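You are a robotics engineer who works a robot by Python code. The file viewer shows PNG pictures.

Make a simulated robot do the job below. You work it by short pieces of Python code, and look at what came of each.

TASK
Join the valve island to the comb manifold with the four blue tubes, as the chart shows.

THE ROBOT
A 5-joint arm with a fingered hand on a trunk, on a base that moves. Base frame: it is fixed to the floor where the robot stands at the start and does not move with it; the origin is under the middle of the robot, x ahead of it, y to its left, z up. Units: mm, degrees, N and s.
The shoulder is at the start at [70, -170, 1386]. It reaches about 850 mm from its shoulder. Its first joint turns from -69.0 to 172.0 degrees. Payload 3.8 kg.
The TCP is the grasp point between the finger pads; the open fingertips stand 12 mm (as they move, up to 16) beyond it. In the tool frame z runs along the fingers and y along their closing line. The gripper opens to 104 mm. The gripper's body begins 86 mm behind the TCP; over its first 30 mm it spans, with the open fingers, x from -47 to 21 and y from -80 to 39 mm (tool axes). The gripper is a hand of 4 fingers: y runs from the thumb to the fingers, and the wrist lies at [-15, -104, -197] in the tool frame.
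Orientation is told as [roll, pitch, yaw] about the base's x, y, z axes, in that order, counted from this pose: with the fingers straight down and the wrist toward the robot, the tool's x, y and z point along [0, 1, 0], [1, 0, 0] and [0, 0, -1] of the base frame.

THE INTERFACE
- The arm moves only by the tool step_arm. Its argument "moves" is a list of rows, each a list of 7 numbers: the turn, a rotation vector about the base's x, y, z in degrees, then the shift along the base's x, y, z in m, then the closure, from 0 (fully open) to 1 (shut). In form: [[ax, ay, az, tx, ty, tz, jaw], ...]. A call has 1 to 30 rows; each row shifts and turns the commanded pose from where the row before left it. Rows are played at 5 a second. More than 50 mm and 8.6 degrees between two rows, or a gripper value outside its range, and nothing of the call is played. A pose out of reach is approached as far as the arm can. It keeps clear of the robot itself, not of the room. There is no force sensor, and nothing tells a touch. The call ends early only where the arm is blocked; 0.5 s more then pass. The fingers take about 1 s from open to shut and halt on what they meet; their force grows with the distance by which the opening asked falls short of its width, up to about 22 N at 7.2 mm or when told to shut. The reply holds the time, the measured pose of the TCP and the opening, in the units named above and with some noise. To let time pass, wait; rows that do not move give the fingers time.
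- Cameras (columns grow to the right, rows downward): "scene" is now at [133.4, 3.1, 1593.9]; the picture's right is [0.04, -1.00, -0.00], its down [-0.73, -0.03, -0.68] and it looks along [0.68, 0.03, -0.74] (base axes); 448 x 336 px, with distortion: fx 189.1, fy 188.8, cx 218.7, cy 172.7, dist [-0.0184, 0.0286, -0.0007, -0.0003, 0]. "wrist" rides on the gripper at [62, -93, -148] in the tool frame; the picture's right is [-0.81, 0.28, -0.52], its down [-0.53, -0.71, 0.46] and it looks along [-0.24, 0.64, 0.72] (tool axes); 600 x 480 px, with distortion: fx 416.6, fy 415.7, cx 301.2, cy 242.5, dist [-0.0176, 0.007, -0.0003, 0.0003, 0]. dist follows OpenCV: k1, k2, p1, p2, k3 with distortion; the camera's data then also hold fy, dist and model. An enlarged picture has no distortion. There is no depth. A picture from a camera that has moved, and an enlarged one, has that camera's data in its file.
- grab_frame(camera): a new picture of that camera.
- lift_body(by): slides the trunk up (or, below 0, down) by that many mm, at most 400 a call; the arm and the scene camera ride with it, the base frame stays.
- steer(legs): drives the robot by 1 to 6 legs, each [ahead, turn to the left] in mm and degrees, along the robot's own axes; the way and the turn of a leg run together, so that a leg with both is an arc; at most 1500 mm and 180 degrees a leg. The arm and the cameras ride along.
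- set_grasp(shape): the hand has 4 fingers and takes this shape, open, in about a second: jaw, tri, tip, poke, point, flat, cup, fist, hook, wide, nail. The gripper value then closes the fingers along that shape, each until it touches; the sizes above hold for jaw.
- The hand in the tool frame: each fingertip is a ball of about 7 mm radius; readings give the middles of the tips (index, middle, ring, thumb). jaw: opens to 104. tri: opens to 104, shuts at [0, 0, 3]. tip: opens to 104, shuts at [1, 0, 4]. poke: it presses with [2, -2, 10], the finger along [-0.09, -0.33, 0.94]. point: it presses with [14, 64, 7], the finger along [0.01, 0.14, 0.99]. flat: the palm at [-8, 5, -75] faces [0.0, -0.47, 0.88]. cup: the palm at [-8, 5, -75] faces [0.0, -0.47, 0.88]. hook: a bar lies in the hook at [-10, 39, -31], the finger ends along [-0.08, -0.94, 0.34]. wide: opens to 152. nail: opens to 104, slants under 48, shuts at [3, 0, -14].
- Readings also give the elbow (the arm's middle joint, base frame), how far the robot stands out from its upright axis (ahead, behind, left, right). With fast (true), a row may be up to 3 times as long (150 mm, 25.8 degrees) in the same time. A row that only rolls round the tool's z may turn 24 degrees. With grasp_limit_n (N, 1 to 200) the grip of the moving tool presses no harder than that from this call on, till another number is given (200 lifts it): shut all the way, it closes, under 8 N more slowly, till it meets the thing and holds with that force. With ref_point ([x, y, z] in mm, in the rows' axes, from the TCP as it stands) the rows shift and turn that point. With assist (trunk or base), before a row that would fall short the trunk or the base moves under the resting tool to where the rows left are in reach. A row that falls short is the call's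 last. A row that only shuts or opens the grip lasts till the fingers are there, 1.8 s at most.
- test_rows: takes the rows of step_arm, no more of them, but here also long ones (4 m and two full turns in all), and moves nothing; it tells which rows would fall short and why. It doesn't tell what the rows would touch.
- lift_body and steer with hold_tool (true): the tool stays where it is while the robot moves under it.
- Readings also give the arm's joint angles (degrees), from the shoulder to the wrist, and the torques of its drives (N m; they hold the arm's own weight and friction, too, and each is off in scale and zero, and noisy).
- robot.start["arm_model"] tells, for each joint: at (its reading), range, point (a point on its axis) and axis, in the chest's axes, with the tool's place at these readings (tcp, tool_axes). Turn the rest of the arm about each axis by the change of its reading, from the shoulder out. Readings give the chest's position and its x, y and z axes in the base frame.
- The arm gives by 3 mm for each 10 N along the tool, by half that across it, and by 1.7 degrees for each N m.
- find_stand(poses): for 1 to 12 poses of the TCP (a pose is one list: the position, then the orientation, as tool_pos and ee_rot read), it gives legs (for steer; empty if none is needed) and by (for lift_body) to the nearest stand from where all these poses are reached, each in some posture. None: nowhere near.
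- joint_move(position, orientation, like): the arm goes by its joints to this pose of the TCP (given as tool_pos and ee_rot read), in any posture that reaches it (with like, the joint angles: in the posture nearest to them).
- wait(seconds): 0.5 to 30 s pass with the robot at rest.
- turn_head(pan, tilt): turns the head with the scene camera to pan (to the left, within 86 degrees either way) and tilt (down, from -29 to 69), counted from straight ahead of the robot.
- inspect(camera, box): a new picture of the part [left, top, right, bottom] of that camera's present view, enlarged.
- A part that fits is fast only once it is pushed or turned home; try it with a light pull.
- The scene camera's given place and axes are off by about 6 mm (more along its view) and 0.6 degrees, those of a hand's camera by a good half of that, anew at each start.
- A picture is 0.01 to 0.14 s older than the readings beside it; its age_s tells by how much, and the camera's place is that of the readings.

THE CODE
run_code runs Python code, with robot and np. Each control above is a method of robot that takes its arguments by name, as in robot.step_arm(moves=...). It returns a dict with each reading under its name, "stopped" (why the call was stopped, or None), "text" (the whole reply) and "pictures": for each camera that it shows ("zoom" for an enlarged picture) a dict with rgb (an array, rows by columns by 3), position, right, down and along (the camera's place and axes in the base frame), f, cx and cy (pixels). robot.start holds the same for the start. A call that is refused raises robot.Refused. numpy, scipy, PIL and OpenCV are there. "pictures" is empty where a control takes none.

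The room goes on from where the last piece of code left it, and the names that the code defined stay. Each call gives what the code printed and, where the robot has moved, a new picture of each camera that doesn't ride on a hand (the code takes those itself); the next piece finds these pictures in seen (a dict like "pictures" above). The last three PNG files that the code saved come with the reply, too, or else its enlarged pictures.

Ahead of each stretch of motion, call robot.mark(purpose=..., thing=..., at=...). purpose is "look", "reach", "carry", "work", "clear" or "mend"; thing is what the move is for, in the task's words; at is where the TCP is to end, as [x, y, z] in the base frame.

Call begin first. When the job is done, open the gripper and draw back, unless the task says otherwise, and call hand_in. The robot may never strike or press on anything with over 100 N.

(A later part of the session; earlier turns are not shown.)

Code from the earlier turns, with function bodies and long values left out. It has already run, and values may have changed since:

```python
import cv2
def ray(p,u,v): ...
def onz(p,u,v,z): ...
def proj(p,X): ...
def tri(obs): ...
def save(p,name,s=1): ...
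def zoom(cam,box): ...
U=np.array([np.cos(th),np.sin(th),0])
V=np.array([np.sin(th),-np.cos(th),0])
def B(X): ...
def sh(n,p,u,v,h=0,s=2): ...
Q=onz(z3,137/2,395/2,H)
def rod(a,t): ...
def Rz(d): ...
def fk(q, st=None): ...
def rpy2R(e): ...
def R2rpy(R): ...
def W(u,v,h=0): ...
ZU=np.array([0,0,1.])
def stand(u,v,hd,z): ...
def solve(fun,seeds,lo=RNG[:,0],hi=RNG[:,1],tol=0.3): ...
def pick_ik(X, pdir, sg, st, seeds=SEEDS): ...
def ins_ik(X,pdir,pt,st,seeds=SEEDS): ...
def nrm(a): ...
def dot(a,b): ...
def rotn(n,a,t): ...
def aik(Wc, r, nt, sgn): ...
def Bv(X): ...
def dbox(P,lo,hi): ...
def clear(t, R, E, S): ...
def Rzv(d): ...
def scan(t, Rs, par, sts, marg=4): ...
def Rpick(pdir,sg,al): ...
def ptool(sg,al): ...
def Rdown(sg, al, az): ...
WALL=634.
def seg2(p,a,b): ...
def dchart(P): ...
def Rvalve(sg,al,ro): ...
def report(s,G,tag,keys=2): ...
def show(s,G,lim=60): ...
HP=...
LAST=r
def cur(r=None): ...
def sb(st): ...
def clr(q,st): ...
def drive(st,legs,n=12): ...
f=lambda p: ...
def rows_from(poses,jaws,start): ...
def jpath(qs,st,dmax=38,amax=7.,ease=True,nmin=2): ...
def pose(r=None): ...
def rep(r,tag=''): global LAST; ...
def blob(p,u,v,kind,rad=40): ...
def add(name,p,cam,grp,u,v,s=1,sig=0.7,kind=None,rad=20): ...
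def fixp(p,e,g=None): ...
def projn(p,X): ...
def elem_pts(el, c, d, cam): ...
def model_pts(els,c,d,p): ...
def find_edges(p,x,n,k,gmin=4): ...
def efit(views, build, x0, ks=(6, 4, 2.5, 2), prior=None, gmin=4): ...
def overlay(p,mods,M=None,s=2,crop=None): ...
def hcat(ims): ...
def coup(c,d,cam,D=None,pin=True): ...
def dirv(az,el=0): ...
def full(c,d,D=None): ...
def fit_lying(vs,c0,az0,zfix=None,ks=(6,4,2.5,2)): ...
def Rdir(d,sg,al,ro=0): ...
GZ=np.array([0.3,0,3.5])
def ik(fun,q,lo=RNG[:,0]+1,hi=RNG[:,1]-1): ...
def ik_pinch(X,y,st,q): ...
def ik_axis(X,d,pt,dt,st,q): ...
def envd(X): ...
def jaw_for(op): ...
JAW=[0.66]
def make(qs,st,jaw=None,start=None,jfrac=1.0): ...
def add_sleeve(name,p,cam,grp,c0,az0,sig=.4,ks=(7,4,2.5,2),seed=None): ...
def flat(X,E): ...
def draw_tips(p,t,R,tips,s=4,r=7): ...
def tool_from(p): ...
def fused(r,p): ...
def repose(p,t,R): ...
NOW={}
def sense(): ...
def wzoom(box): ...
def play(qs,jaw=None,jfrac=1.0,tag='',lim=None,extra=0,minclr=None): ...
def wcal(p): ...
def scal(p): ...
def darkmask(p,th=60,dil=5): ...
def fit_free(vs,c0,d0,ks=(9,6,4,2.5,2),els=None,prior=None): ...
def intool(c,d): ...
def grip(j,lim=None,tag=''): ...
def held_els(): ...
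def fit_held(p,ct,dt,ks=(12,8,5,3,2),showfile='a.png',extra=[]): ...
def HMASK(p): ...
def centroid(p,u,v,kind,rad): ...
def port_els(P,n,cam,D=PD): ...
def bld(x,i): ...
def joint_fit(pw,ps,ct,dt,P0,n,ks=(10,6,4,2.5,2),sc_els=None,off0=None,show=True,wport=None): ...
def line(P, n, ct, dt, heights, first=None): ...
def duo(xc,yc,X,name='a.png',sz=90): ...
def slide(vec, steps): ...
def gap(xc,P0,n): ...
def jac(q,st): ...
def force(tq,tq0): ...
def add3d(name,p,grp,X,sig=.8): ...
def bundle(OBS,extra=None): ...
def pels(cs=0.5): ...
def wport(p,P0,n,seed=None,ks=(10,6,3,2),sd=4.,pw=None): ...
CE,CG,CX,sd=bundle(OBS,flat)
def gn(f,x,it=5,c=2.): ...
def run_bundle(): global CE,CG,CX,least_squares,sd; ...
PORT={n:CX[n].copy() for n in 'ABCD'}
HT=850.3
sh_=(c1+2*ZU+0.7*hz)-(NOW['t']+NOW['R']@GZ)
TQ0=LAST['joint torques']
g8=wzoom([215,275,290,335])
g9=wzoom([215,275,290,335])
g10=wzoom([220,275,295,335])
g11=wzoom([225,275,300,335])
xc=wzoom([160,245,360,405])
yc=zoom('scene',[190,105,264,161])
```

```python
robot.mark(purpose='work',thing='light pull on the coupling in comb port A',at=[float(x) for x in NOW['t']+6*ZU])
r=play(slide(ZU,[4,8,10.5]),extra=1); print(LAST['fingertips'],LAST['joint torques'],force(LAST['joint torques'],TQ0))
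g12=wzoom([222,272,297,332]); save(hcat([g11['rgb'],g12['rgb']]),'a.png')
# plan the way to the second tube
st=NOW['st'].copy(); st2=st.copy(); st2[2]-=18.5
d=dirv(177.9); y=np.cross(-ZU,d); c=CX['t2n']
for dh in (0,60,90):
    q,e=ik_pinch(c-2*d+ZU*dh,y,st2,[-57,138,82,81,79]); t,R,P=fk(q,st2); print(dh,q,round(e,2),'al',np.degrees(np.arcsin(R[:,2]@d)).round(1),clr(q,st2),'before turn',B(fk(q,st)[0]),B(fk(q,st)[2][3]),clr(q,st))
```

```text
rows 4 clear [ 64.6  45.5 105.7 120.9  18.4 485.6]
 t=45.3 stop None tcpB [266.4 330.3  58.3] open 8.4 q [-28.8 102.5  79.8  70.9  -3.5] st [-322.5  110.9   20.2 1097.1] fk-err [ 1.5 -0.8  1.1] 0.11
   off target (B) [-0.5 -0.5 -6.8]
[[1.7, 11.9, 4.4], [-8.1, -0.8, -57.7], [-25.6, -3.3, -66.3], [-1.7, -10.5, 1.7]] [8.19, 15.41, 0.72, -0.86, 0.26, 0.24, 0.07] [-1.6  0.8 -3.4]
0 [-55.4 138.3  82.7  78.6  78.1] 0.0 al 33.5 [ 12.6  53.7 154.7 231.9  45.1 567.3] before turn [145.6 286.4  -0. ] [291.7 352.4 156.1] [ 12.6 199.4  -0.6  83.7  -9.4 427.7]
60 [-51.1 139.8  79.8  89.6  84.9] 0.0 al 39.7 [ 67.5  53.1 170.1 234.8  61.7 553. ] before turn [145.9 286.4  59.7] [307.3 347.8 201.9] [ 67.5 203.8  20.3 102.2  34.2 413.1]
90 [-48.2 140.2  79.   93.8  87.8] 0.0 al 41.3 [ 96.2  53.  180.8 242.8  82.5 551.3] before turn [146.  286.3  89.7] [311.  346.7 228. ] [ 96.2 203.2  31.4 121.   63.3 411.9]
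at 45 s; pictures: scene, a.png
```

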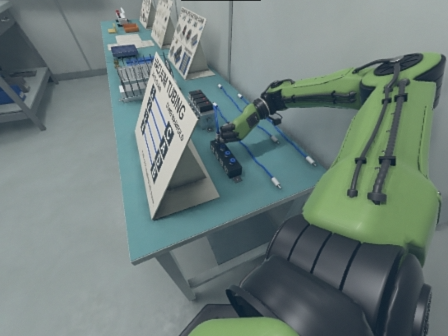

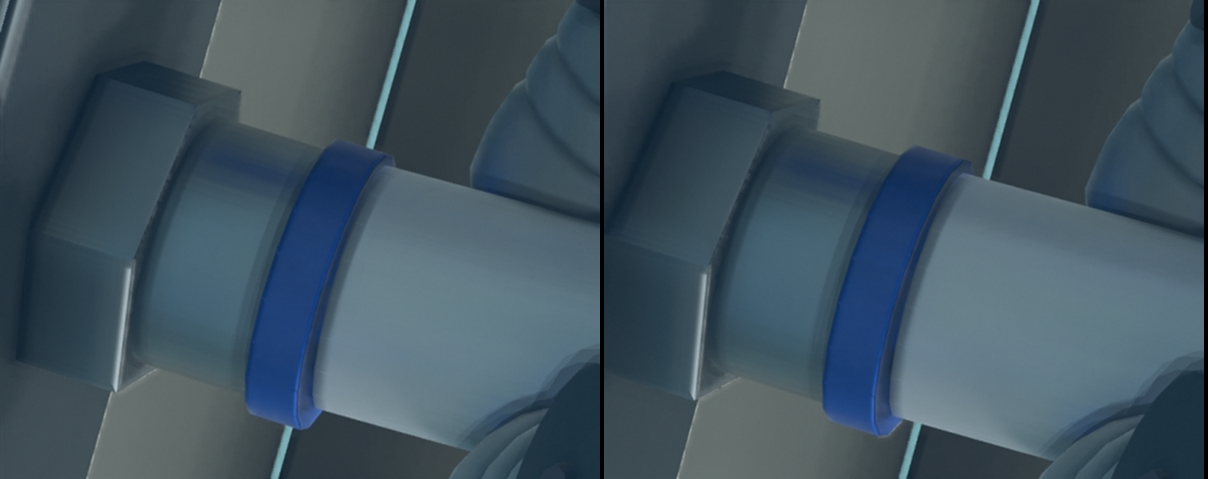

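```python
TUBES={'A':np.array([(268,328,45),(268,328,105),(285,331,145),(330,340,160),(390,362,125),(460,390,50)],float)}
_envd=envd
def dpoly(P,L):
    d=np.full(P.shape[:-1],1e3)
    for a,b in zip(L[:-1],L[1:]):
        s=np.clip(((P-a)@(b-a))/((b-a)@(b-a)),0,1); d=np.minimum(d,np.linalg.norm(P-a-s[...,None]*(b-a),axis=-1))
    return d
def envd(X):
    P=Bv(X); dt_=np.full(P.shape[:-1],999.)
    for L in TUBES.values(): dt_=np.minimum(dt_,dpoly(P,L)-5)
    return np.stack([dbox(P,[6,-5,-900],[3000,609,-9.7]),WALL-P[...,1],dchart(P),dbox(P,[402,322,-10],[600,378,88]),np.minimum(dbox(P,[134,307,-10],[293,349,28]),dbox(P,[151,319,0],[277,337,43])),dbox(P,[765,50,0],[1100,340,170]),dt_],-1)
qh,e=ik_pinch(c-2*d+ZU*60,y,st2,[-57,138,82,81,79])
sts_=[st+(st2-st)*s for s in (0,.25,.5,.75,1)]
def f(q): 
    cc=np.array([clr(q,s) for s in sts_]); return np.r_[(q-qh)*[1,1,1,1,.5]*.15,np.maximum(np.array([40,35,35,30,35,30,25])-cc,0).ravel()]
qpre,e=ik(f,qh+[8,-3,0,0,-10]); print(qpre,np.array([clr(qpre,s) for s in sts_]).min(0),B(fk(qpre,st)[0]),B(fk(qpre,st2)[0]))
hz=nrm(NOW['R'][:,2]*[1,1,0])
qa,qb=slide(-hz*45+ZU*18,[.25,1.])
qs=jpath([NOW['q'],qa,qb,qpre],st,dmax=28)
for k in qs: print(k,B(fk(k,st)[0]),clr(k,st))
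```

```text
[-44.3 138.1  80.2  90.4  79.8] [114.3  45.   36.3 140.   61.9 420.8  25. ] [159.6 284.5  93.1] [ 79.6 428.5  93.1]
[-29.4 103.   78.4  74.1  -4.6] [261.8 336.1  61.7] [ 73.9  44.5 113.  124.5  25.2 489.4  18.9]
[-30.6 103.9  74.9  80.9  -7.1] [251.8 347.8  67.7] [ 79.4  46.5 129.4 132.   36.8 496.9  34.6]
[-32.5 105.2  70.5  89.3 -10.5] [238.4 363.1  76.3] [ 87.   30.4 150.7 143.4  55.3 507.4  56.2]
[-36.3 110.6  70.1  90.3  -6.8] [235.  358.   71.7] [ 92.7  48.3 143.8 141.3  53.1 499.5  49.3]
[-37.8 113.5  70.4  90.3  -1.5] [232.9 353.2  69.9] [ 93.6  61.9 137.3 140.6  51.8 487.5  43. ]
[-39.  116.   70.8  90.3   4.2] [230.1 348.3  68.9] [ 93.8  75.2 129.7 141.1  51.1 477.   37.7]
[-39.9 118.3  71.3  90.3  10.2] [226.6 343.4  68.5] [ 94.3  88.5 121.9 142.8  50.4 467.6  33.9]
[-40.6 120.5  71.9  90.3  16.3] [222.5 338.4  68.6] [ 95.2 101.7 113.9 145.4  50.8 459.1  31.8]
[-41.3 122.5  72.5  90.3  22.5] [217.8 333.3  69.2] [ 96.5 113.8 105.8 143.6  51.9 451.5  31.7]
[-41.8 124.5  73.2  90.4  28.8] [212.6 328.2  70.3] [ 98.2 122.4  97.6 140.2  53.  444.8  32.8]
[-42.3 126.3  73.9  90.4  35.1] [206.9 323.1  71.9] [100.2 130.9  89.4 137.9  52.2 439.   28.9]
[-42.7 128.1  74.7  90.4  41.5] [200.9 317.8  73.8] [102.7 139.3  81.2 136.6  52.4 433.9  26.6]
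[-43.1 129.9  75.6  90.4  47.8] [194.6 312.5  76.2] [105.5 147.7  73.2 136.3  53.7 429.7  21.3]
[-43.4 131.6  76.4  90.4  54.2] [187.9 307.1  79. ] [108.6 156.   65.3 136.9  56.1 426.4  17.8]
[-43.7 133.3  77.3  90.4  60.6] [181.1 301.7  82.1] [112.1 164.3  57.6 138.   59.4 423.8  16.5]
[-43.9 134.9  78.3  90.4  67. ] [174.1 296.1  85.5] [113.3 172.5  50.2 138.6  63.2 422.   17.4]
[-44.1 136.6  79.2  90.4  73.4] [166.9 290.4  89.2] [114.5 180.7  43.1 139.3  67.2 421.   20.3]
[-44.3 137.7  79.9  90.4  77.9] [161.8 286.3  91.9] [114.4 186.4  38.3 139.8  70.2 420.8  23.4]
[-44.3 138.1  80.2  90.4  79.8] [159.6 284.5  93.1] [114.3 188.9  36.3 140.   71.6 420.8  25. ]
at 45 s; pictures: none, as the robot has not moved
```

```python
qh2,e=ik_pinch(c-2*d+ZU*125,y,st2,qh)
def f(q): 
    cc=np.array([clr(q,s) for s in sts_]); return np.r_[(q-qh2)*[1,1,1,1,.5]*.15,np.maximum(np.array([40,38,40,30,35,30,45])-cc,0).ravel()]
qpre,e=ik(f,qh2); print(qpre,np.array([clr(qpre,s) for s in sts_]).min(0),B(fk(qpre,st)[0]),B(fk(qpre,st2)[0]))
qa,qb=slide(-hz*36+ZU*22,[.25,1.])
qm=(qb+qpre)/2
qm,e=ik(lambda q:np.r_[(q-qm)*.2,fk(q,st)[0]-W(205,340,118)],qm)
qs=jpath([NOW['q'],qa,qb,qm,qpre],st,dmax=28,amax=7.5)
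for k in qs: print(k,B(fk(k,st)[0]),clr(k,st))
```

```text
[-43.8 140.7  78.6  97.9  90.6] [139.9  54.7  45.2 153.5  87.4 417.2  45. ] [146.6 285.3 127.8] [ 67.  425.1 127.8]
[-29.2 103.   78.3  74.2  -4.5] [262.  335.9  63. ] [ 75.2  44.7 113.4 124.2  26.4 489.1  18.6]
[-30.2 104.1  74.7  81.1  -6.8] [253.2 348.3  71.5] [ 83.4  46.1 131.3 130.8  40.2 495.6  34.5]
[-32.  107.1  71.5  89.6  -7.3] [236.7 354.8  84.5] [ 99.7  41.4 146.7 142.6  59.  506.3  51.2]
[-32.7 109.9  71.5  92.    0.2] [228.2 351.2  91. ] [110.8  51.9 145.8 148.2  68.7 500.1  53.8]
[-33.  112.   71.5  93.2   7.2] [223.2 349.3  95.5] [116.   60.1 145.  151.9  76.4 492.9  54.2]
[-33.3 113.9  71.5  94.1  14.3] [219.  347.8  99.8] [121.   68.3 143.1 155.6  82.1 486.4  53.7]
[-33.6 115.8  71.5  94.8  21.4] [215.1 346.3 104.2] [126.2  76.8 140.2 159.3  87.1 480.3  53. ]
[-33.9 117.7  71.5  95.3  28.5] [211.5 344.6 108.8] [131.7  85.9 134.9 163.2  92.  474.3  52.4]
[-34.3 119.7  71.4  95.8  35.5] [208.  342.5 113.6] [137.5  95.9 125.6 167.1  96.3 468.2  51.9]
[-34.9 121.9  71.4  96.2  42.3] [204.7 339.6 118.4] [143.5 106.6 116.  171.1 100.  461.6  51.6]
[-35.7 124.3  71.7  96.6  48.9] [200.5 335.4 122.5] [148.6 116.7 106.1 173.6 102.7 454.5  52.4]
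[-36.6 126.6  72.2  96.9  55.2] [194.9 329.9 125.4] [152.5 127.3  96.6 173.  104.2 447.4  54.9]
[-37.6 128.9  72.9  97.2  61.5] [188.2 323.6 127.4] [155.2 138.5  88.  170.7 104.9 440.5  56.6]
[-38.7 131.3  73.9  97.4  67.5] [180.6 316.6 128.5] [157.  150.1  80.3 168.2 105.2 434.1  54.3]
[-39.9 133.6  74.9  97.6  73.4] [172.5 309.1 129. ] [155.8 162.3  73.5 165.9 105.3 428.3  51.2]
[-41.1 136.   76.1  97.8  79.2] [164.  301.4 129. ] [151.6 174.9  67.6 162.9 105.4 423.4  47.1]
[-42.4 138.3  77.3  97.9  85. ] [155.3 293.4 128.6] [146.  188.1  56.6 159.5 103.9 419.7  44.8]
[-43.4 140.   78.2  97.9  88.9] [149.2 287.8 128.1] [141.8 197.5  48.6 155.4 102.9 417.8  44.7]
[-43.8 140.7  78.6  97.9  90.6] [146.6 285.3 127.8] [139.9 201.7  45.2 153.5 102.6 417.2  45. ]
at 45 s; pictures: none, as the robot has not moved
```

```python
robot.mark(purpose='clear',thing='blue tube in comb port A',at=[float(x) for x in fk(qb,st)[0]])
def playj(qs,jaws,tag=''):
    st=NOW['st']; rows=rows_from([fk(q,st)[:2] for q in qs],jaws,fk(NOW['q'],st)[:2])
    print('rows',len(rows),'clear',np.array([clr(q,st) for q in qs]).min(0))
    tr=robot.test_rows(moves=rows[:30])
    if 'every row' not in tr['text']: print('NOT PLAYED',tr['text']); return
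    for i in range(0,len(rows),30):
        r=robot.step_arm(moves=rows[i:i+30]); JAW[0]=rows[min(i+29,len(rows)-1)][6]
        if r['stopped']: break
    rep(r,tag); sense(); print('   off target (B)',Bv(NOW['t'])-Bv(fk(qs[-1],st)[0])); return r
JO=jaw_for(27)
rel=slide(-ZU,[.8,1.5,1.5])
r=playj(rel+list(qs),[.85,JO,JO]+[JO]*len(qs))
save(zoom('scene',[160,70,320,190]),'a.png',2.5)
if r and not r['stopped']:
    robot.mark(purpose='reach',thing='blue tube, coupling for port B',at=[float(x) for x in c])
    r=robot.steer(legs=[[0,-18.5]]); rep(r); sense(); print(B(r['elbow']),r['stands out'])
    save(NOW['w'],'b.png',1.5)
```

```text
rows 22 clear [ 69.5  41.4  45.2 121.4  19.6 417.2  12. ]
 t=50.0 stop None tcpB [147.5 285.7 129.3] open 27.2 q [-43.8 141.   78.2  98.4  90.5] st [-322.6  110.6   20.2 1097.3] fk-err [-0.3  0.3  0.7] 0.04
   off target (B) [ 0.6 -0.6  2.1]
 t=51.6 stop None tcpB [ 67.4 425.8 129.9] open 27.2 q [-43.6 140.6  78.2  98.3  90.5] st [-322.6  110.6    1.7 1097.3] fk-err [0.6 0.3 0.1] 0.07
[-39.  487.4 409.1] [577.0, 272.0, 309.0, 493.0]
at 52 s; pictures: scene, a.png, b.png
```

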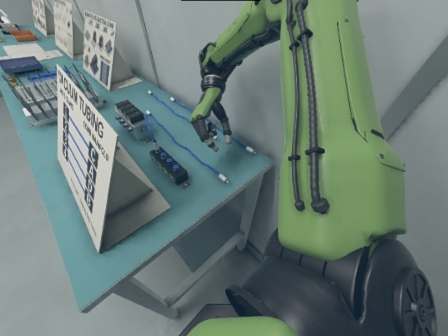

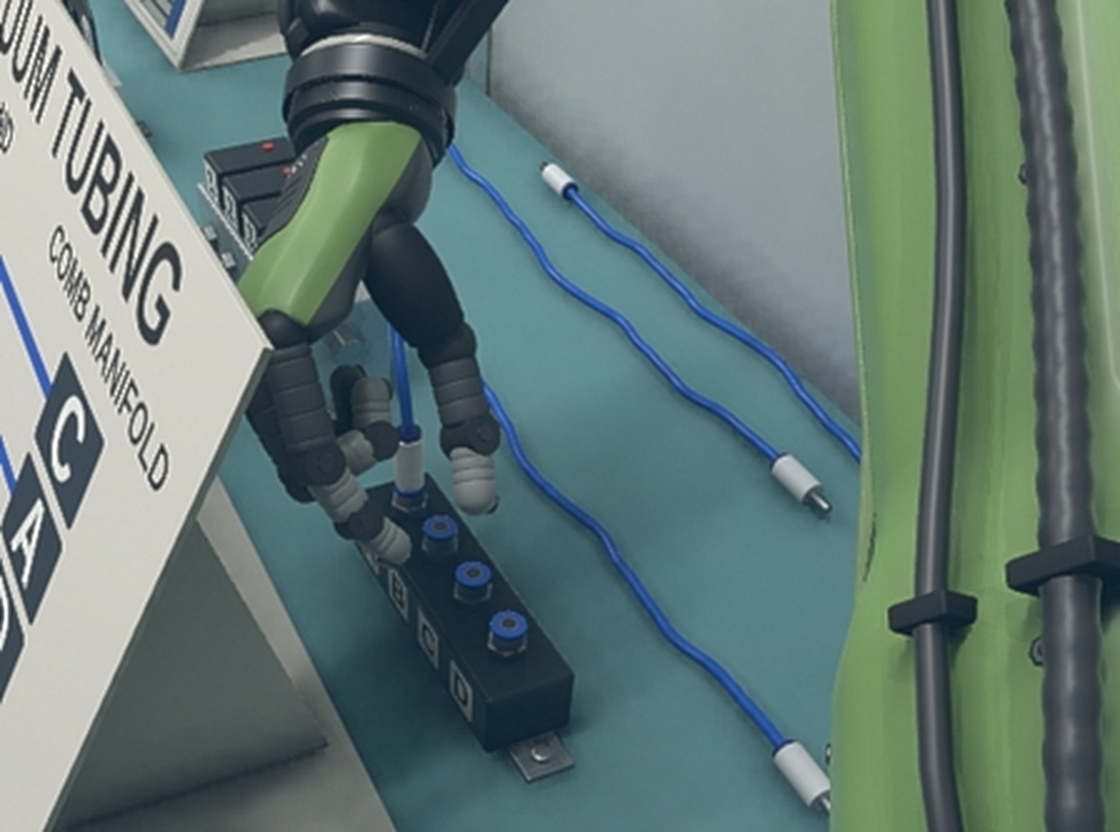

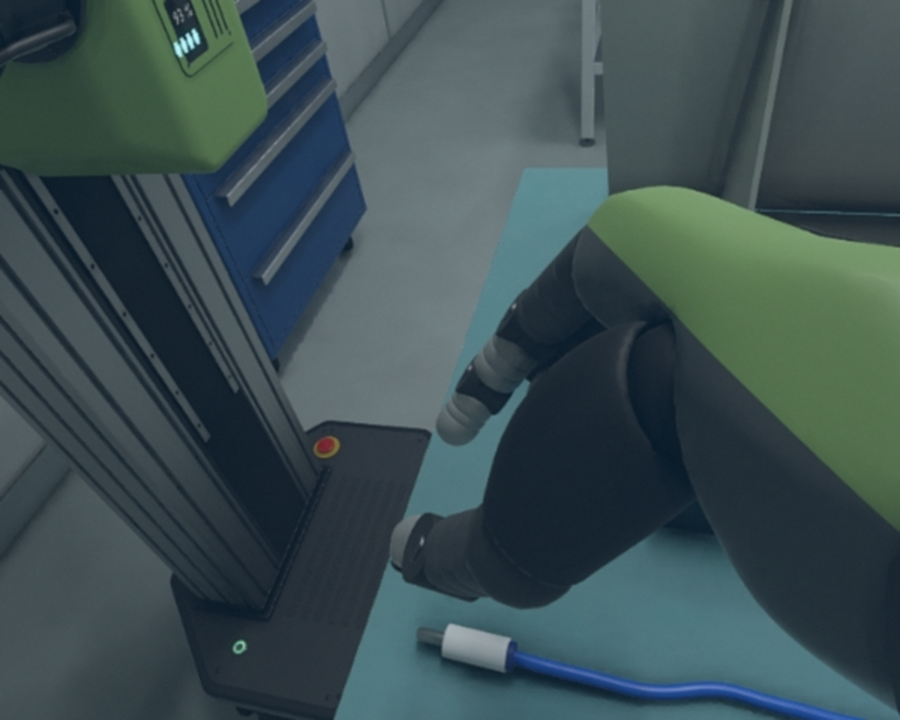

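```python
def wbox(X,w=125):
    u,v=proj(wcal(NOW['w']),X); x0=int(np.clip(u-w/2,0,600-w)); y0=int(np.clip(v-w*.4,0,480-w*.8)); return [x0,y0,x0+w,int(y0+w*.8)]
def szoom(X,w=74):
    S=robot.grab_frame(camera='scene')['pictures']['scene']; u,v=proj(scal(S),X); x0=int(np.clip(u-w/2,0,448-w)); y0=int(np.clip(v-w*.375,0,336-w*.75)); return zoom('scene',[x0,y0,x0+w,int(y0+w*.75)])
def see_lying(c0,az0,name='a.png',scene=True):
    pw=wcal(wzoom(wbox(c0))); pw['ks']=2
    c,az,M,e=fit_lying([pw],c0,az0,ks=(14,8,4,2.5,2)); print('wrist',B(c),round(az,1),round(e,2),M[0][1].sum()); ims=[overlay(pw,[full(c,dirv(az))],M[0],1.2)]
    if scene:
        ps=scal(szoom(c0)); c2,az2,M2,e2=fit_lying([ps],c,az,HT+7); print('scene',B(c2),round(az2,1),round(e2,2)); ims.append(overlay(ps,[full(c2,dirv(az2))],M2[0],4,574))
    save(hcat(ims),name); return c,az
c,az=see_lying(CX['t2n'],177.9)
def descend(c,d,sg,back=2.,dz=0.3,frac=(.1,.3,.55,.78,.92,.98,1),q=None):
    y=np.cross(-ZU,sg*d); Xg=c-back*d; Xg[2]=(c[2]+HT+7)/2+dz
    q=NOW['q'] if q is None else q; qs=[]; X0=NOW['t']+NOW['R']@GZ; y0=NOW['R'][:,1]
    off=fk(NOW['q'],NOW['st'])[0]-NOW['t']
    for s in frac:
        w=min(1,s*1.5); X=X0+(Xg-X0)*np.array([w,w,s]); q,e=ik_pinch(X+off,nrm(y0*(1-w)+y*w),NOW['st'],q); qs.append(q)
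        if e>.1: print('ik err',e)
    return qs
qs=descend(c,dirv(az),1,frac=(.08,.25,.47,.68,.85,.95,.99,1)); print(qs[-1],np.array([clr(q,NOW['st']) for q in qs]).min(0))
```

```text
wrist [ 61.8 426.8  -1.3] 178.1 0.06 45
scene [ 62.1 425.5  -2.7] 178.3 0.35
[-55.7 138.4  82.1  79.4  78.1] [ 19.   52.8 155.4 229.1  44.5 550.2 128.6]
at 52 s; pictures: a.png
```

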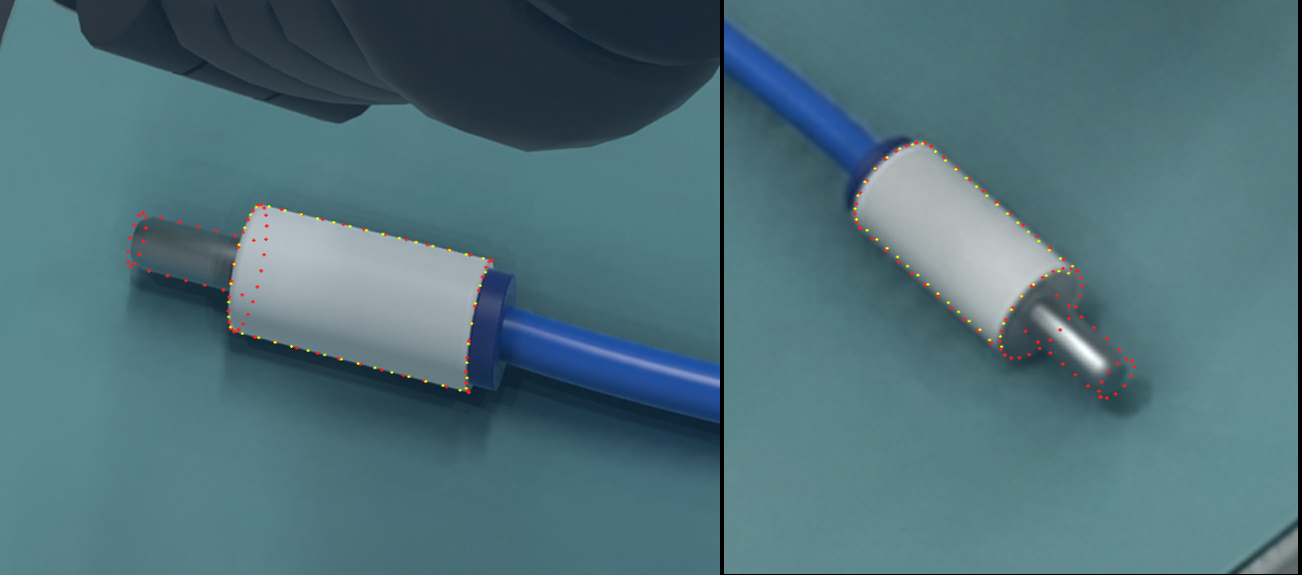

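```python
d=dirv(az); qs=descend(c,d,1,back=3.5,frac=(.08,.25,.47,.68,.85,.95,.99,1))
r=play(qs)
def check_pinch(c,d,name='a.png'):
    xa=wzoom([220,255,370,375]); pf=wcal(xa); pf['ks']=1.5
    c1,d1,M,e=fit_free([pf],c,d,(12,8,5,3,2),prior=lambda a,b:[b[2]*100]); a,b=intool(c1,d1); sg=np.sign(b[0])
    print('sleeve in tool',a,b.round(3).tolist(),'e %.2f'%e,'offset beyond tips %.2f'%((a-GZ)@np.array([-b[2]*sg,0,b[0]*sg])),'along %.1f'%((a-GZ)@b),'world',B(c1),LAST['fingertips'][::3])
    ys=szoom(c1,50); save(hcat([overlay(pf,[full(c1,d1)],M[0],1.2),cv2.resize(ys['rgb'][70:270,120:330],None,fx=2.87,fy=2.87,interpolation=cv2.INTER_CUBIC)]),name); return a,b
ct,dt=check_pinch(c,d)
```

```text
rows 8 clear [ 19.5  52.8 155.4 229.5  44.4 550.3 127.9]
 t=53.6 stop None tcpB [ 68.1 426.7   3. ] open 27.4 q [-55.6 138.7  81.7  79.5  78. ] st [-323.   110.8    1.8 1097.4] fk-err [ 0.9 -0.4 -0.3] 0.09
   off target (B) [ 0.7 -0.3  1.6]
sleeve in tool [2.5 0.6 7.5] [0.837, 0.002, 0.547] e 0.14 offset beyond tips 2.13 along 4.0 world [ 62.1 425.8  -2.1] [[0.8, 21.3, 4.5], [1.3, -21.5, 3.2]]
at 54 s; pictures: scene, a.png
```

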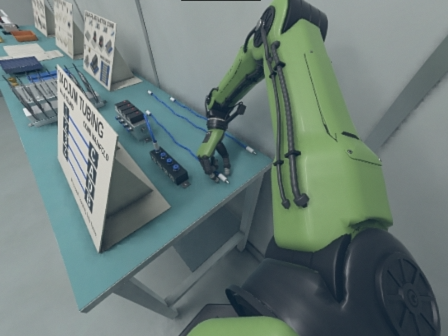

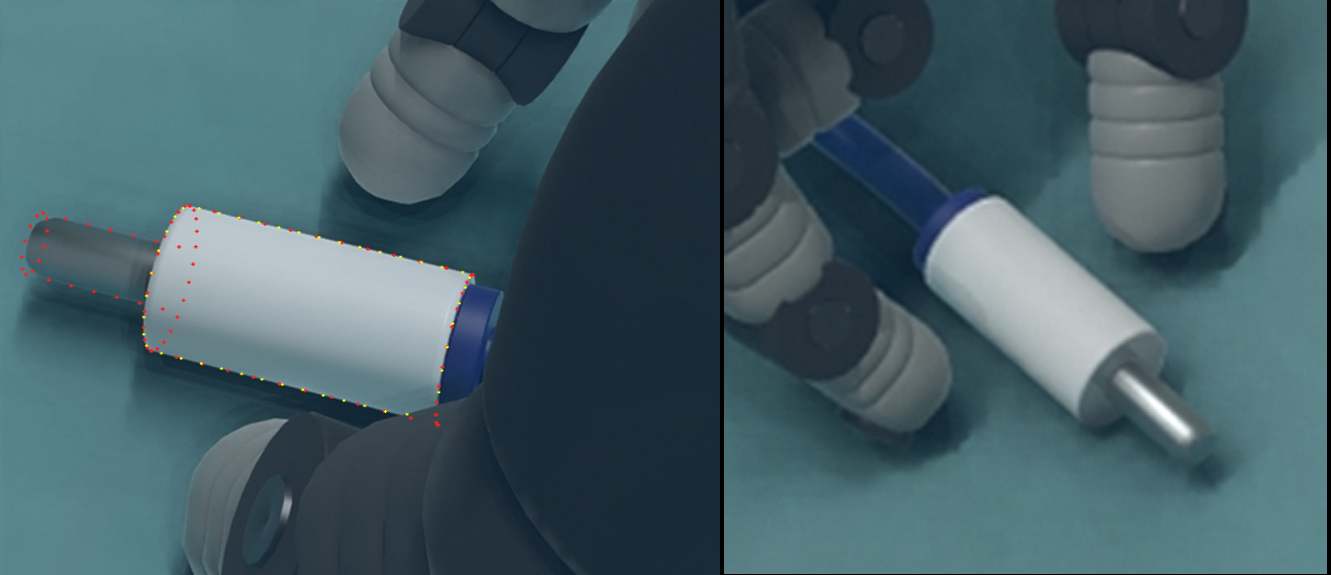

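```python
TQ0=LAST['joint torques']; print(TQ0)
def shift_pinch(vec,steps):
    q=NOW['q']; st=NOW['st']; tf,Rf,_=fk(q,st); qs=[]
    for s in steps: q,e=ik_pinch(tf+Rf@GZ+vec*s,Rf[:,1],st,q); qs.append(q)
    return qs
r=playj(shift_pinch(-ZU*2.1,[.7,1,1,1,1]),[JO,JO+.04,.88,1,1]); print(LAST['fingertips'],force(LAST['joint torques'],TQ0))
def check_held(ct,dt,name='a.png'):
    xa=wzoom([190,240,370,384]); pf=wcal(xa); pf['mask']=HMASK(pf)
    c0=NOW['t']+NOW['R']@ct; d0=NOW['R']@dt
    c1,d1,M,e=fit_free([pf],c0,d0,(12,8,5,3,2),els=HELS,prior=lambda a,b:np.r_[(a-c0)*.1,(b-d0)*10]); a,b=intool(c1,d1); sg=np.sign(b[0])
    print('sleeve in tool',a,b.round(3).tolist(),'e %.2f n %d'%(e,M[0][1].sum()),'offset beyond tips %.2f'%((a-GZ)@np.array([-b[2]*sg,0,b[0]*sg])),'along %.1f'%((a-GZ)@b))
    ys=szoom(c1,50); save(hcat([overlay(pf,[full(c1,d1)],M[0],1.2),cv2.resize(ys['rgb'][70:270,120:330],None,fx=2.87,fy=2.87,interpolation=cv2.INTER_CUBIC)]),name); return a,b
HELS=[('side',7,-12.5,12.5,18,(1,)),('side',7,5,12.8,14,(-1,)),('rim',7,14,-70,70,13),('rim',7,-14,-70,70,9),('side',3,17.5,25.5,7)]
ct,dt=check_held(ct-np.array([-dt[2],0,dt[0]])*1.5,dt)
```

```text
[10.6, 6.47, 0.79, -1.54, 0.22, 0.07, -0.05]
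rows 5 clear [ 19.1  54.7 154.5 228.9  43.7 564.2 131.3]
 t=55.1 stop None tcpB [ 68.4 426.3  -0.8] open 17.3 q [-55.5 138.3  82.1  78.7  77.9] st [-323.   110.8    1.8 1097.3] fk-err [ 0.6 -1.   1. ] 0.07
   off target (B) [ 0.  -0.1 -1. ]
[[2.4, 10.0, 2.0], [-8.9, -3.7, -56.8], [-24.7, -6.8, -64.4], [3.2, -10.9, 1.2]] [ 1.2 -0.9 -0.5]
sleeve in tool [3.8 0.5 5.7] [0.839, -0.012, 0.543] e 0.19 n 53 offset beyond tips -0.09 along 4.1
at 55 s; pictures: scene, a.png
```

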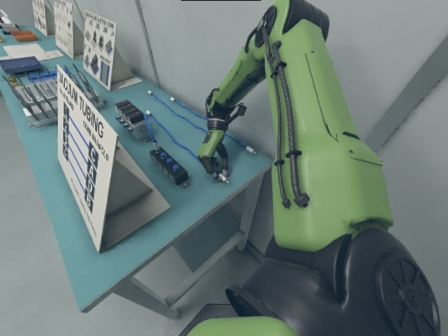

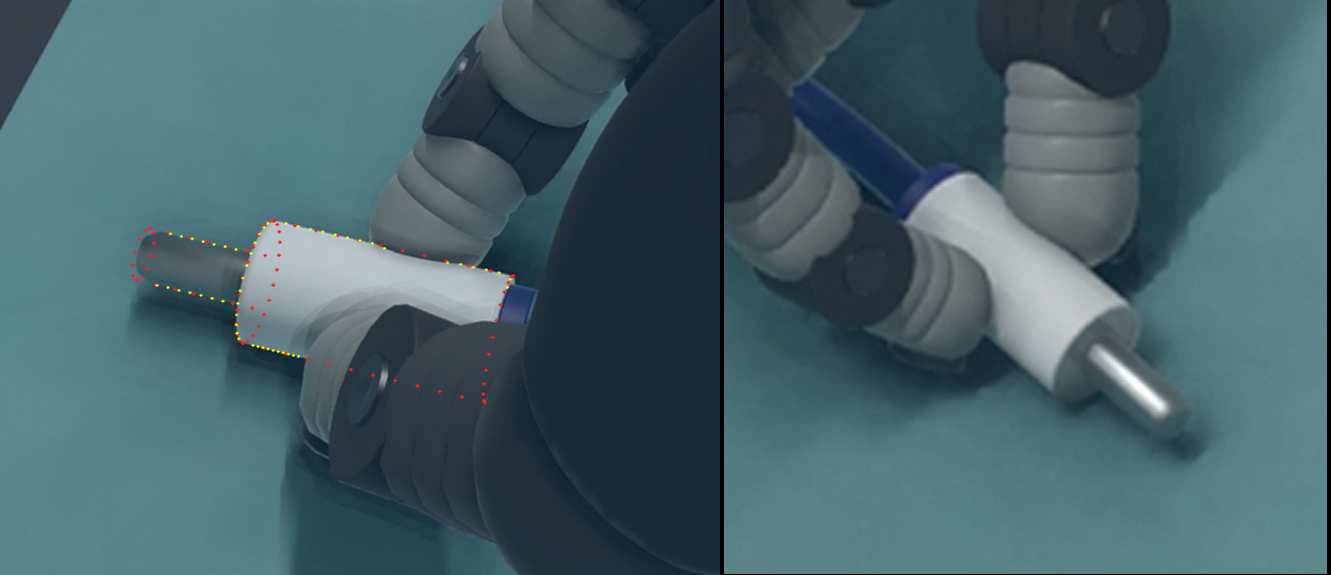

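```python
def clear(t,R,E,S):
    hp=t[:,None]+np.einsum('nij,kj->nki',R,HP[:,:3]); Wc=hp[:,2]
    s=np.linspace(0,1,7)[None,:,None]
    ap=np.concatenate([Wc[:,None]+s*(E-Wc)[:,None],E[:,None]+s*(S-E)[:,None]],1)
    rr=np.r_[HP[:,3],[47,50,50,52,55,62,75],[75,65,60,60,60,65,70]]
    return (envd(np.concatenate([hp,ap],1))-rr[None,:,None]).min(1)
st=NOW['st'].copy(); st2=st.copy(); st2[2]+=19.5; tipt=ct+28*dt
q4,e=ik_axis(PORT['B']+ZU*14,-ZU,tipt,dt,st2,[-34,108,78,82,-8]); print(q4,clr(q4,st2),np.degrees(np.arctan2(-fk(q4,st2)[1][:,2]@V,fk(q4,st2)[1][:,2]@U)))
q5,e=ik_axis(PORT['B']-ZU*18,-ZU,tipt,dt,st2,q4); print(q5,clr(q5,st2))
sts_=[st+(st2-st)*s for s in (0,.25,.5,.75,1)]
qm0=NOW['q']*.7+q4*.3
def f(q): 
    cc=np.array([clr(q,s) for s in sts_]); t,R,P=fk(q,st2); b=B(t)
    return np.r_[(q-qm0)*[1,1,1,1,.4]*.2,np.maximum(np.array([50,25,35,30,45,30,20])-cc,0).ravel()*2,max(345-b[1],0)*.5,(b[2]-100)*.3]
qpre,e=ik(f,qm0); print(qpre,np.array([clr(qpre,s) for s in sts_]).min(0),B(fk(qpre,st)[0]),B(fk(qpre,st2)[0]),Bv(Q+fk(qpre,st2)[1]@dt))
q1=shift_pinch(ZU*30,[1])[0]
qsA=jpath([NOW['q'],q1,qpre],st,dmax=26)
q3,e=ik_axis(PORT['B']+ZU*32+V*5-U*3,-ZU,tipt,dt,st2,q4)
qm=(qpre+q3)/2; qm,e=ik(lambda q:np.r_[(q-qm)*.2,fk(q,st2)[0]-W(195,345,108)],qm)
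qsB=jpath([qpre,qm,q3,q4],st2,dmax=26)
for k in qsA: print(k,B(fk(k,st)[0]+fk(k,st)[1]@tipt),clr(k,st))
for k in qsB: print(k,B(fk(k,st2)[0]+fk(k,st2)[1]@tipt),clr(k,st2))
```

```text
[-33.  110.1  73.   91.2  -7.6] [108.9  51.  128.6 141.7  58.2 486.   36.5] 66.45703091286866
[-35.5 107.9  74.8  86.2  -9.2] [ 76.9  45.7 115.  142.3  26.9 494.5  37.9]
[-56.8 144.3  57.6 113.5  68.8] [136.   23.7  60.4 118.1  83.3 358.4  19.4] [ 99.4 472.4 119. ] [195.9 310.7 119. ] [-0.8  0.5  0.1]
[-54.8 138.6  82.   80.1  79.2] [ 33.9 424.6   6.7] [ 26.4  52.7 156.3 229.4  43.6 562.8 130.8]
[-53.6 139.1  80.9  83.6  81.4] [ 34.2 424.7  25.9] [ 42.8  52.4 159.7 229.1  46.3 557.5 129.3]
[-53.6 140.2  77.9  90.3  81.4] [ 33.4 431.1  49.4] [ 62.6  49.5 169.5 227.7  58.3 548.8 130.7]
[-53.8 141.2  74.   96.5  80.7] [ 36.9 440.4  71.1] [ 82.2  44.6 181.7 228.5  74.7 540.4 130.9]
[-54.3 142.3  69.4 102.4  78.7] [ 43.8 451.7  90.3] [101.2  38.4 195.  232.   93.4 532.8 131.8]
[-55.2 143.3  63.9 108.1  75. ] [ 53.4 464.9 106.4] [119.4  31.2 207.  234.9 112.1 526.  135.4]
[-56.2 144.   59.5 112.   70.8] [ 61.9 475.1 115.5] [131.5  25.9 202.9 235.5 125.1 521.8 139.2]
[-56.8 144.3  57.6 113.5  68.8] [ 65.7 479.3 118.4] [136.   23.7 201.1 235.9 130.3 520.2 140.7]
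[-56.  143.2  58.  113.3  66.7] [165.9 332.2 117.1] [137.7 214.4  66.3 120.1  91.2 361.4  18.9]
[-54.6 141.1  58.9 112.9  62.6] [165.1 338.9 114. ] [140.7 201.7  76.7 123.9  91.1 367.8  20. ]
[-52.9 138.5  59.9 112.2  57.6] [164.5 345.7 109.5] [142.9 184.9  87.4 128.   91.3 376.7  24.6]
[-51.2 136.   61.  111.5  52.5] [164.6 350.9 104.6] [140.7 167.4  95.3 131.7  90.9 386.   31.2]
[-49.5 133.6  61.9 110.6  47.5] [165.4 354.5  99.5] [138.3 152.2 102.1 135.7  90.3 395.7  35.9]
[-47.8 131.3  62.9 109.7  42.5] [167.  356.8  94.5] [135.9 139.  108.7 140.2  89.8 405.4  41.6]
[-46.2 129.   63.8 108.7  37.5] [169.4 357.8  89.7] [133.6 127.9 115.1 144.8  89.2 415.   47.8]
[-44.6 126.8  64.7 107.7  32.5] [172.5 357.7  85.4] [131.6 118.6 121.4 149.4  88.6 424.3  52.7]
[-43.  124.8  65.5 106.7  27.5] [176.7 356.6  82.2] [130.6 111.3 127.1 154.2  88.5 433.   53.4]
[-41.4 123.1  66.  105.9  22.4] [182.3 354.8  81.1] [131.4 103.6 131.8 159.2  89.7 440.6  53.2]
[-39.8 121.6  66.5 105.1  17.3] [188.7 352.5  81.2] [133.3  95.9 136.1 162.5  91.7 447.6  52.5]
[-38.3 120.1  66.9 104.2  12.3] [195.7 349.8  82.1] [135.7  88.7 140.4 160.4  94.  454.3  51.4]
[-36.7 118.5  67.4 103.2   7.2] [203.  346.7  83.6] [138.3  81.8 144.2 158.3  96.3 460.7  50.1]
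[-35.2 117.   67.9 102.    2.2] [210.8 343.4  85.1] [140.4  74.9 146.3 156.   98.1 467.1  48.7]
[-33.7 115.1  68.6 100.3  -2.8] [218.9 339.7  85.5] [140.9  67.5 148.5 153.2  94.6 473.6  46.8]
[-32.3 112.4  70.2  97.   -7.3] [227.7 334.8  79.1] [132.5  57.5 144.  148.1  83.1 481.5  43.6]
[-32.6 110.6  72.2  92.9  -7.6] [231.1 330.3  63.1] [115.8  52.1 133.4 143.2  65.4 485.2  38.8]
[-33.  110.1  73.   91.2  -7.6] [232.1 328.4  56.1] [108.9  51.  128.6 141.7  58.2 486.   36.5]
at 55 s; pictures: none, as the robot has not moved
```

```python
st2=st.copy(); st2[2]+=18.3; sts_=[st+(st2-st)*s for s in (0,.25,.5,.75,1)]
q4,e=ik_axis(PORT['B']+ZU*14,-ZU,tipt,dt,st2,q4)
def f(q): 
    cc=np.array([clr(q,s) for s in sts_]); t,R,P=fk(q,st2); b=B(t)
    return np.r_[(q-qm0)*[1,1,1,1,.4]*.2,np.maximum(np.array([50,27,40,30,45,30,10])-cc,0).ravel()*2,max(330-b[1],0)*.3,(b[2]-95)*.3]
qpre,e=ik(f,qm0,hi=np.array([170,141.5,143,107,171.])); print(qpre,np.array([clr(qpre,s) for s in sts_]).min(0),B(fk(qpre,st)[0]),B(fk(qpre,st2)[0]),Bv(Q+fk(qpre,st2)[1]@dt))
qsA=jpath([NOW['q'],q1,qpre],st,dmax=26)
robot.mark(purpose='carry',thing='blue tube to comb port B',at=[float(x) for x in fk(q4,st2)[0]])
r=play(qsA,minclr=np.array([0,18,20,20,20,20,5]))
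if r and not r['stopped']:
    print(LAST['fingertips']); ct,dt=check_held(ct,dt)
    print('turn clearance',np.array([clr(NOW['q'],NOW['st']+[0,0,a,0]) for a in (0,6,12,18.3)]).min(0))
    save(zoom('scene',[120,70,280,190]),'b.png',2.5)
```

```text
[-49.1 133.7  81.8 104.3  72. ] [109.8  26.7  60.8 104.6  57.6 429.3   9.9] [ 18.6 433.8  94.5] [102.7 310.2  94.5] [-0.9  0.5  0.1]
rows 7 clear [ 26.9  26.7 156.5 228.6  43.9 556.5 129.2]
 t=57.0 stop None tcpB [ 18.5 434.1  92.5] open 0.0 q [-49.4 133.8  81.5 104.4  71.5] st [-322.8  110.9    1.8 1097.3] fk-err [1.  0.1 0.8] 0.08
   off target (B) [ 0.3  0.1 -1.6]
[[2.1, 5.2, 4.2], [-8.0, -4.4, -49.7], [-25.2, -6.9, -56.7], [-0.5, -3.9, 2.8]]
sleeve in tool [3.7 1.8 5.5] [0.577, 0.111, 0.809] e 0.36 n 14 offset beyond tips -1.58 along 3.7
turn clearance [108.5  26.8  60.3 103.6  56.1 428.9   9. ]
at 57 s; pictures: scene, a.png, b.png
```

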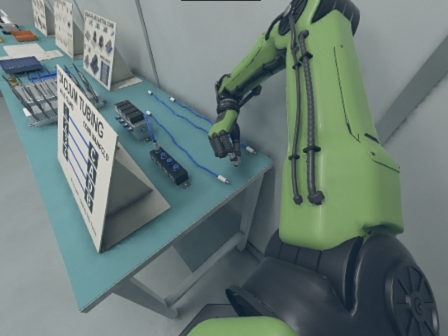

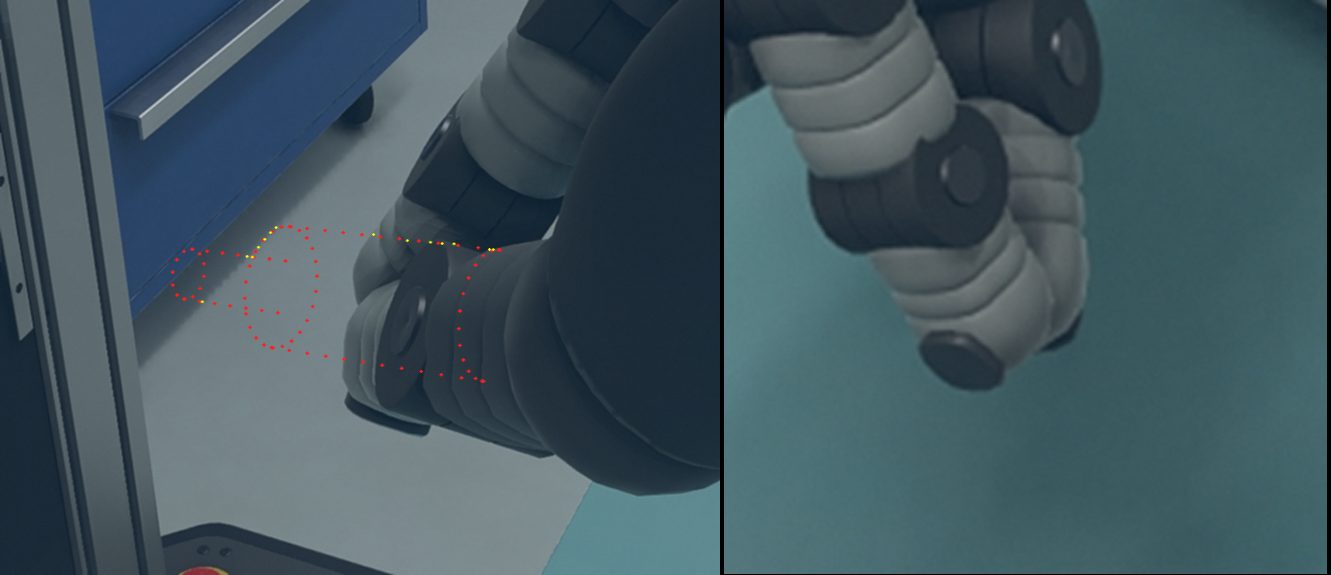

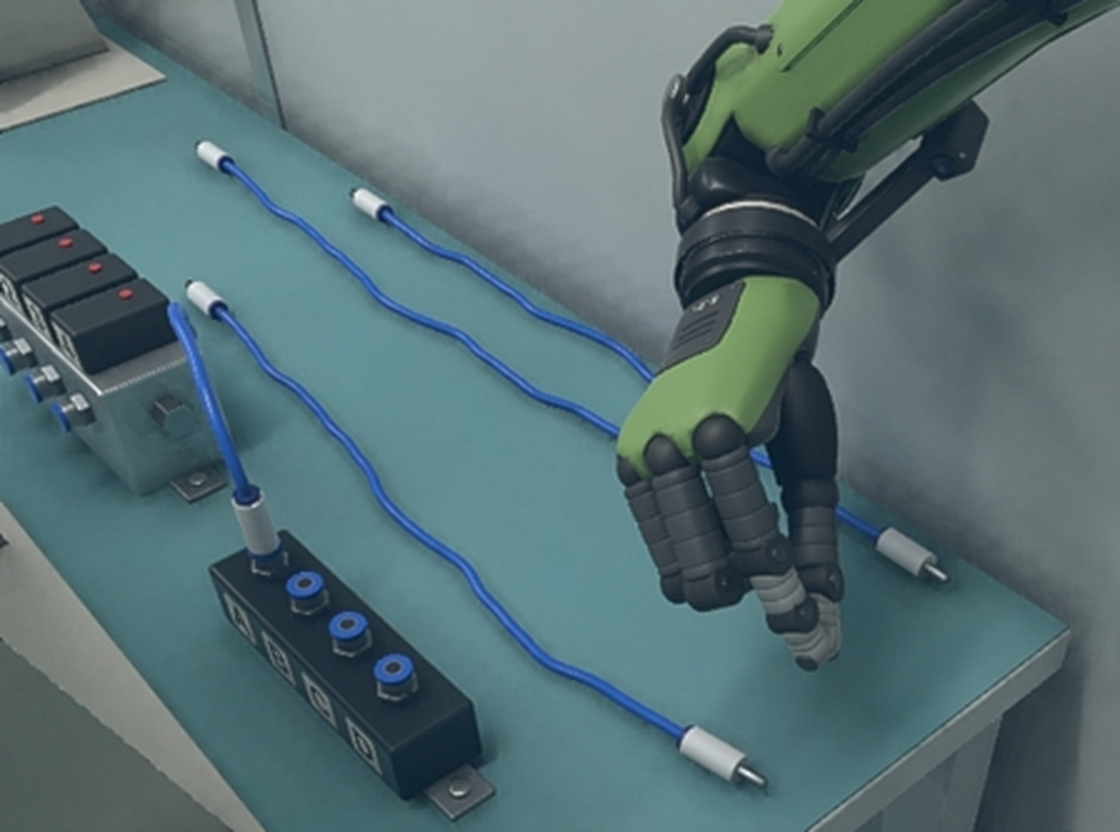

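```python
ps=scal(szoom(CX['t2n'])); u,v=blob(ps,*proj(ps,CX['t2n']),'white',50); c2,az2,M2,e2=fit_lying([ps],onz(ps,u,v,HT+7),176,HT+7); print(B(c2),az2,e2)
save(overlay(ps,[full(c2,dirv(az2))],M2[0],2),'a.png'); save(NOW['w'],'b.png',1.5)
d=dirv(az2); y=np.cross(-ZU,d); st=NOW['st']
for dh in (2,40):
    q,e=ik_pinch(c2-2.5*d+ZU*dh,y,st,[-55,138,82,80,78]); t,R,P=fk(q,st); print(dh,q,round(e,2),'al',np.degrees(np.arcsin(R[:,2]@d)).round(1),clr(q,st))
```

```text
[ 60.1 421.2  -2.7] 189.60031734929558 0.4176228271736672
2 [-61.2 146.   77.7  86.8  72.6] 2.66 al 38.7 [ 15.9  84.1 135.9 184.7  23.9 526.2 122.5]
40 [-58.  146.   76.8  92.9  76.2] 6.38 al 41.5 [ 51.4  81.9 147.7 189.5  39.8 520.3 120.1]
at 57 s; pictures: a.png, b.png
```

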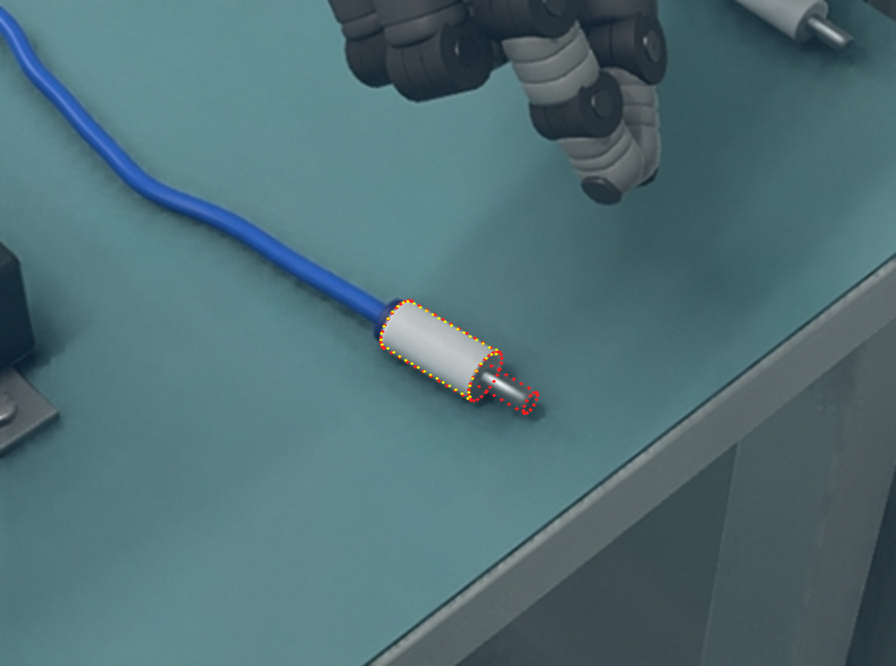

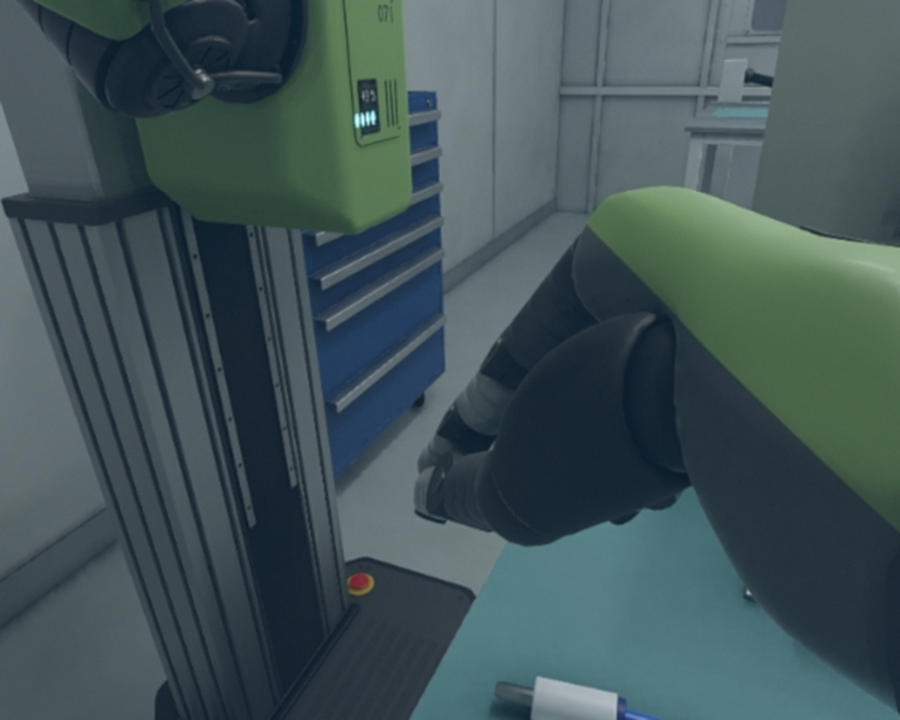

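```python
c=c2; d=dirv(az2); dg=dirv(az2-4.5); y=np.cross(-ZU,dg)
Xg=c-2*d+ZU*1.5+(fk(NOW['q'],st)[0]-NOW['t'])
qa,e1=ik_pinch(Xg+ZU*28,np.cross(-ZU,dirv(az2-6)),st,[-57,141,80,88,76]); qb,e2=ik_pinch(Xg+ZU*8,y,st,qa); qc,e3=ik_pinch(Xg,y,st,qb); print(qa,qb,qc,e1,e2,e3)
qs=list(jpath([NOW['q'],qa,qb],st,dmax=24))+[qb*.3+qc*.7,qc]
JO=jaw_for(28)
robot.mark(purpose='mend',thing='blue tube, coupling for port B, after it slipped',at=[float(x) for x in fk(qc,st)[0]])
r=playj(qs,[.9,.8,JO]+[JO]*(len(qs)-3))
ct,dt=check_pinch(c,d); print(LAST['fingertips'])
```

```text
[-56.3 143.1  79.4  87.8  78.9] [-58.5 143.6  79.6  85.2  75.9] [-58.8 143.3  80.2  83.4  74.9] 1.9999999928917646e-06 1.999999990686524e-06 2.0000000424465294e-06
rows 9 clear [ 17.2  30.8 141.3 199.9  29.4 537.2 127. ]
 t=59.2 stop None tcpB [ 63.5 420.1   2.8] open 29.0 q [-58.9 143.4  80.   83.9  75.1] st [-322.8  110.7    1.8 1097.4] fk-err [ 0.7 -0.3  0.1] 0.01
   off target (B) [-0.8 -0.8  1.1]
sleeve in tool [ 0.1 -1.4  6.3] [0.799, -0.082, 0.596] e 0.15 offset beyond tips 2.36 along 1.6 world [ 59.9 421.6  -2.5] [[-0.6, 19.8, 3.8], [-0.1, -22.1, 2.3]]
[[-0.6, 19.8, 3.8], [-7.9, -3.8, -46.4], [-25.0, -6.3, -56.0], [-0.1, -22.1, 2.3]]
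at 59 s; pictures: scene, a.png
```

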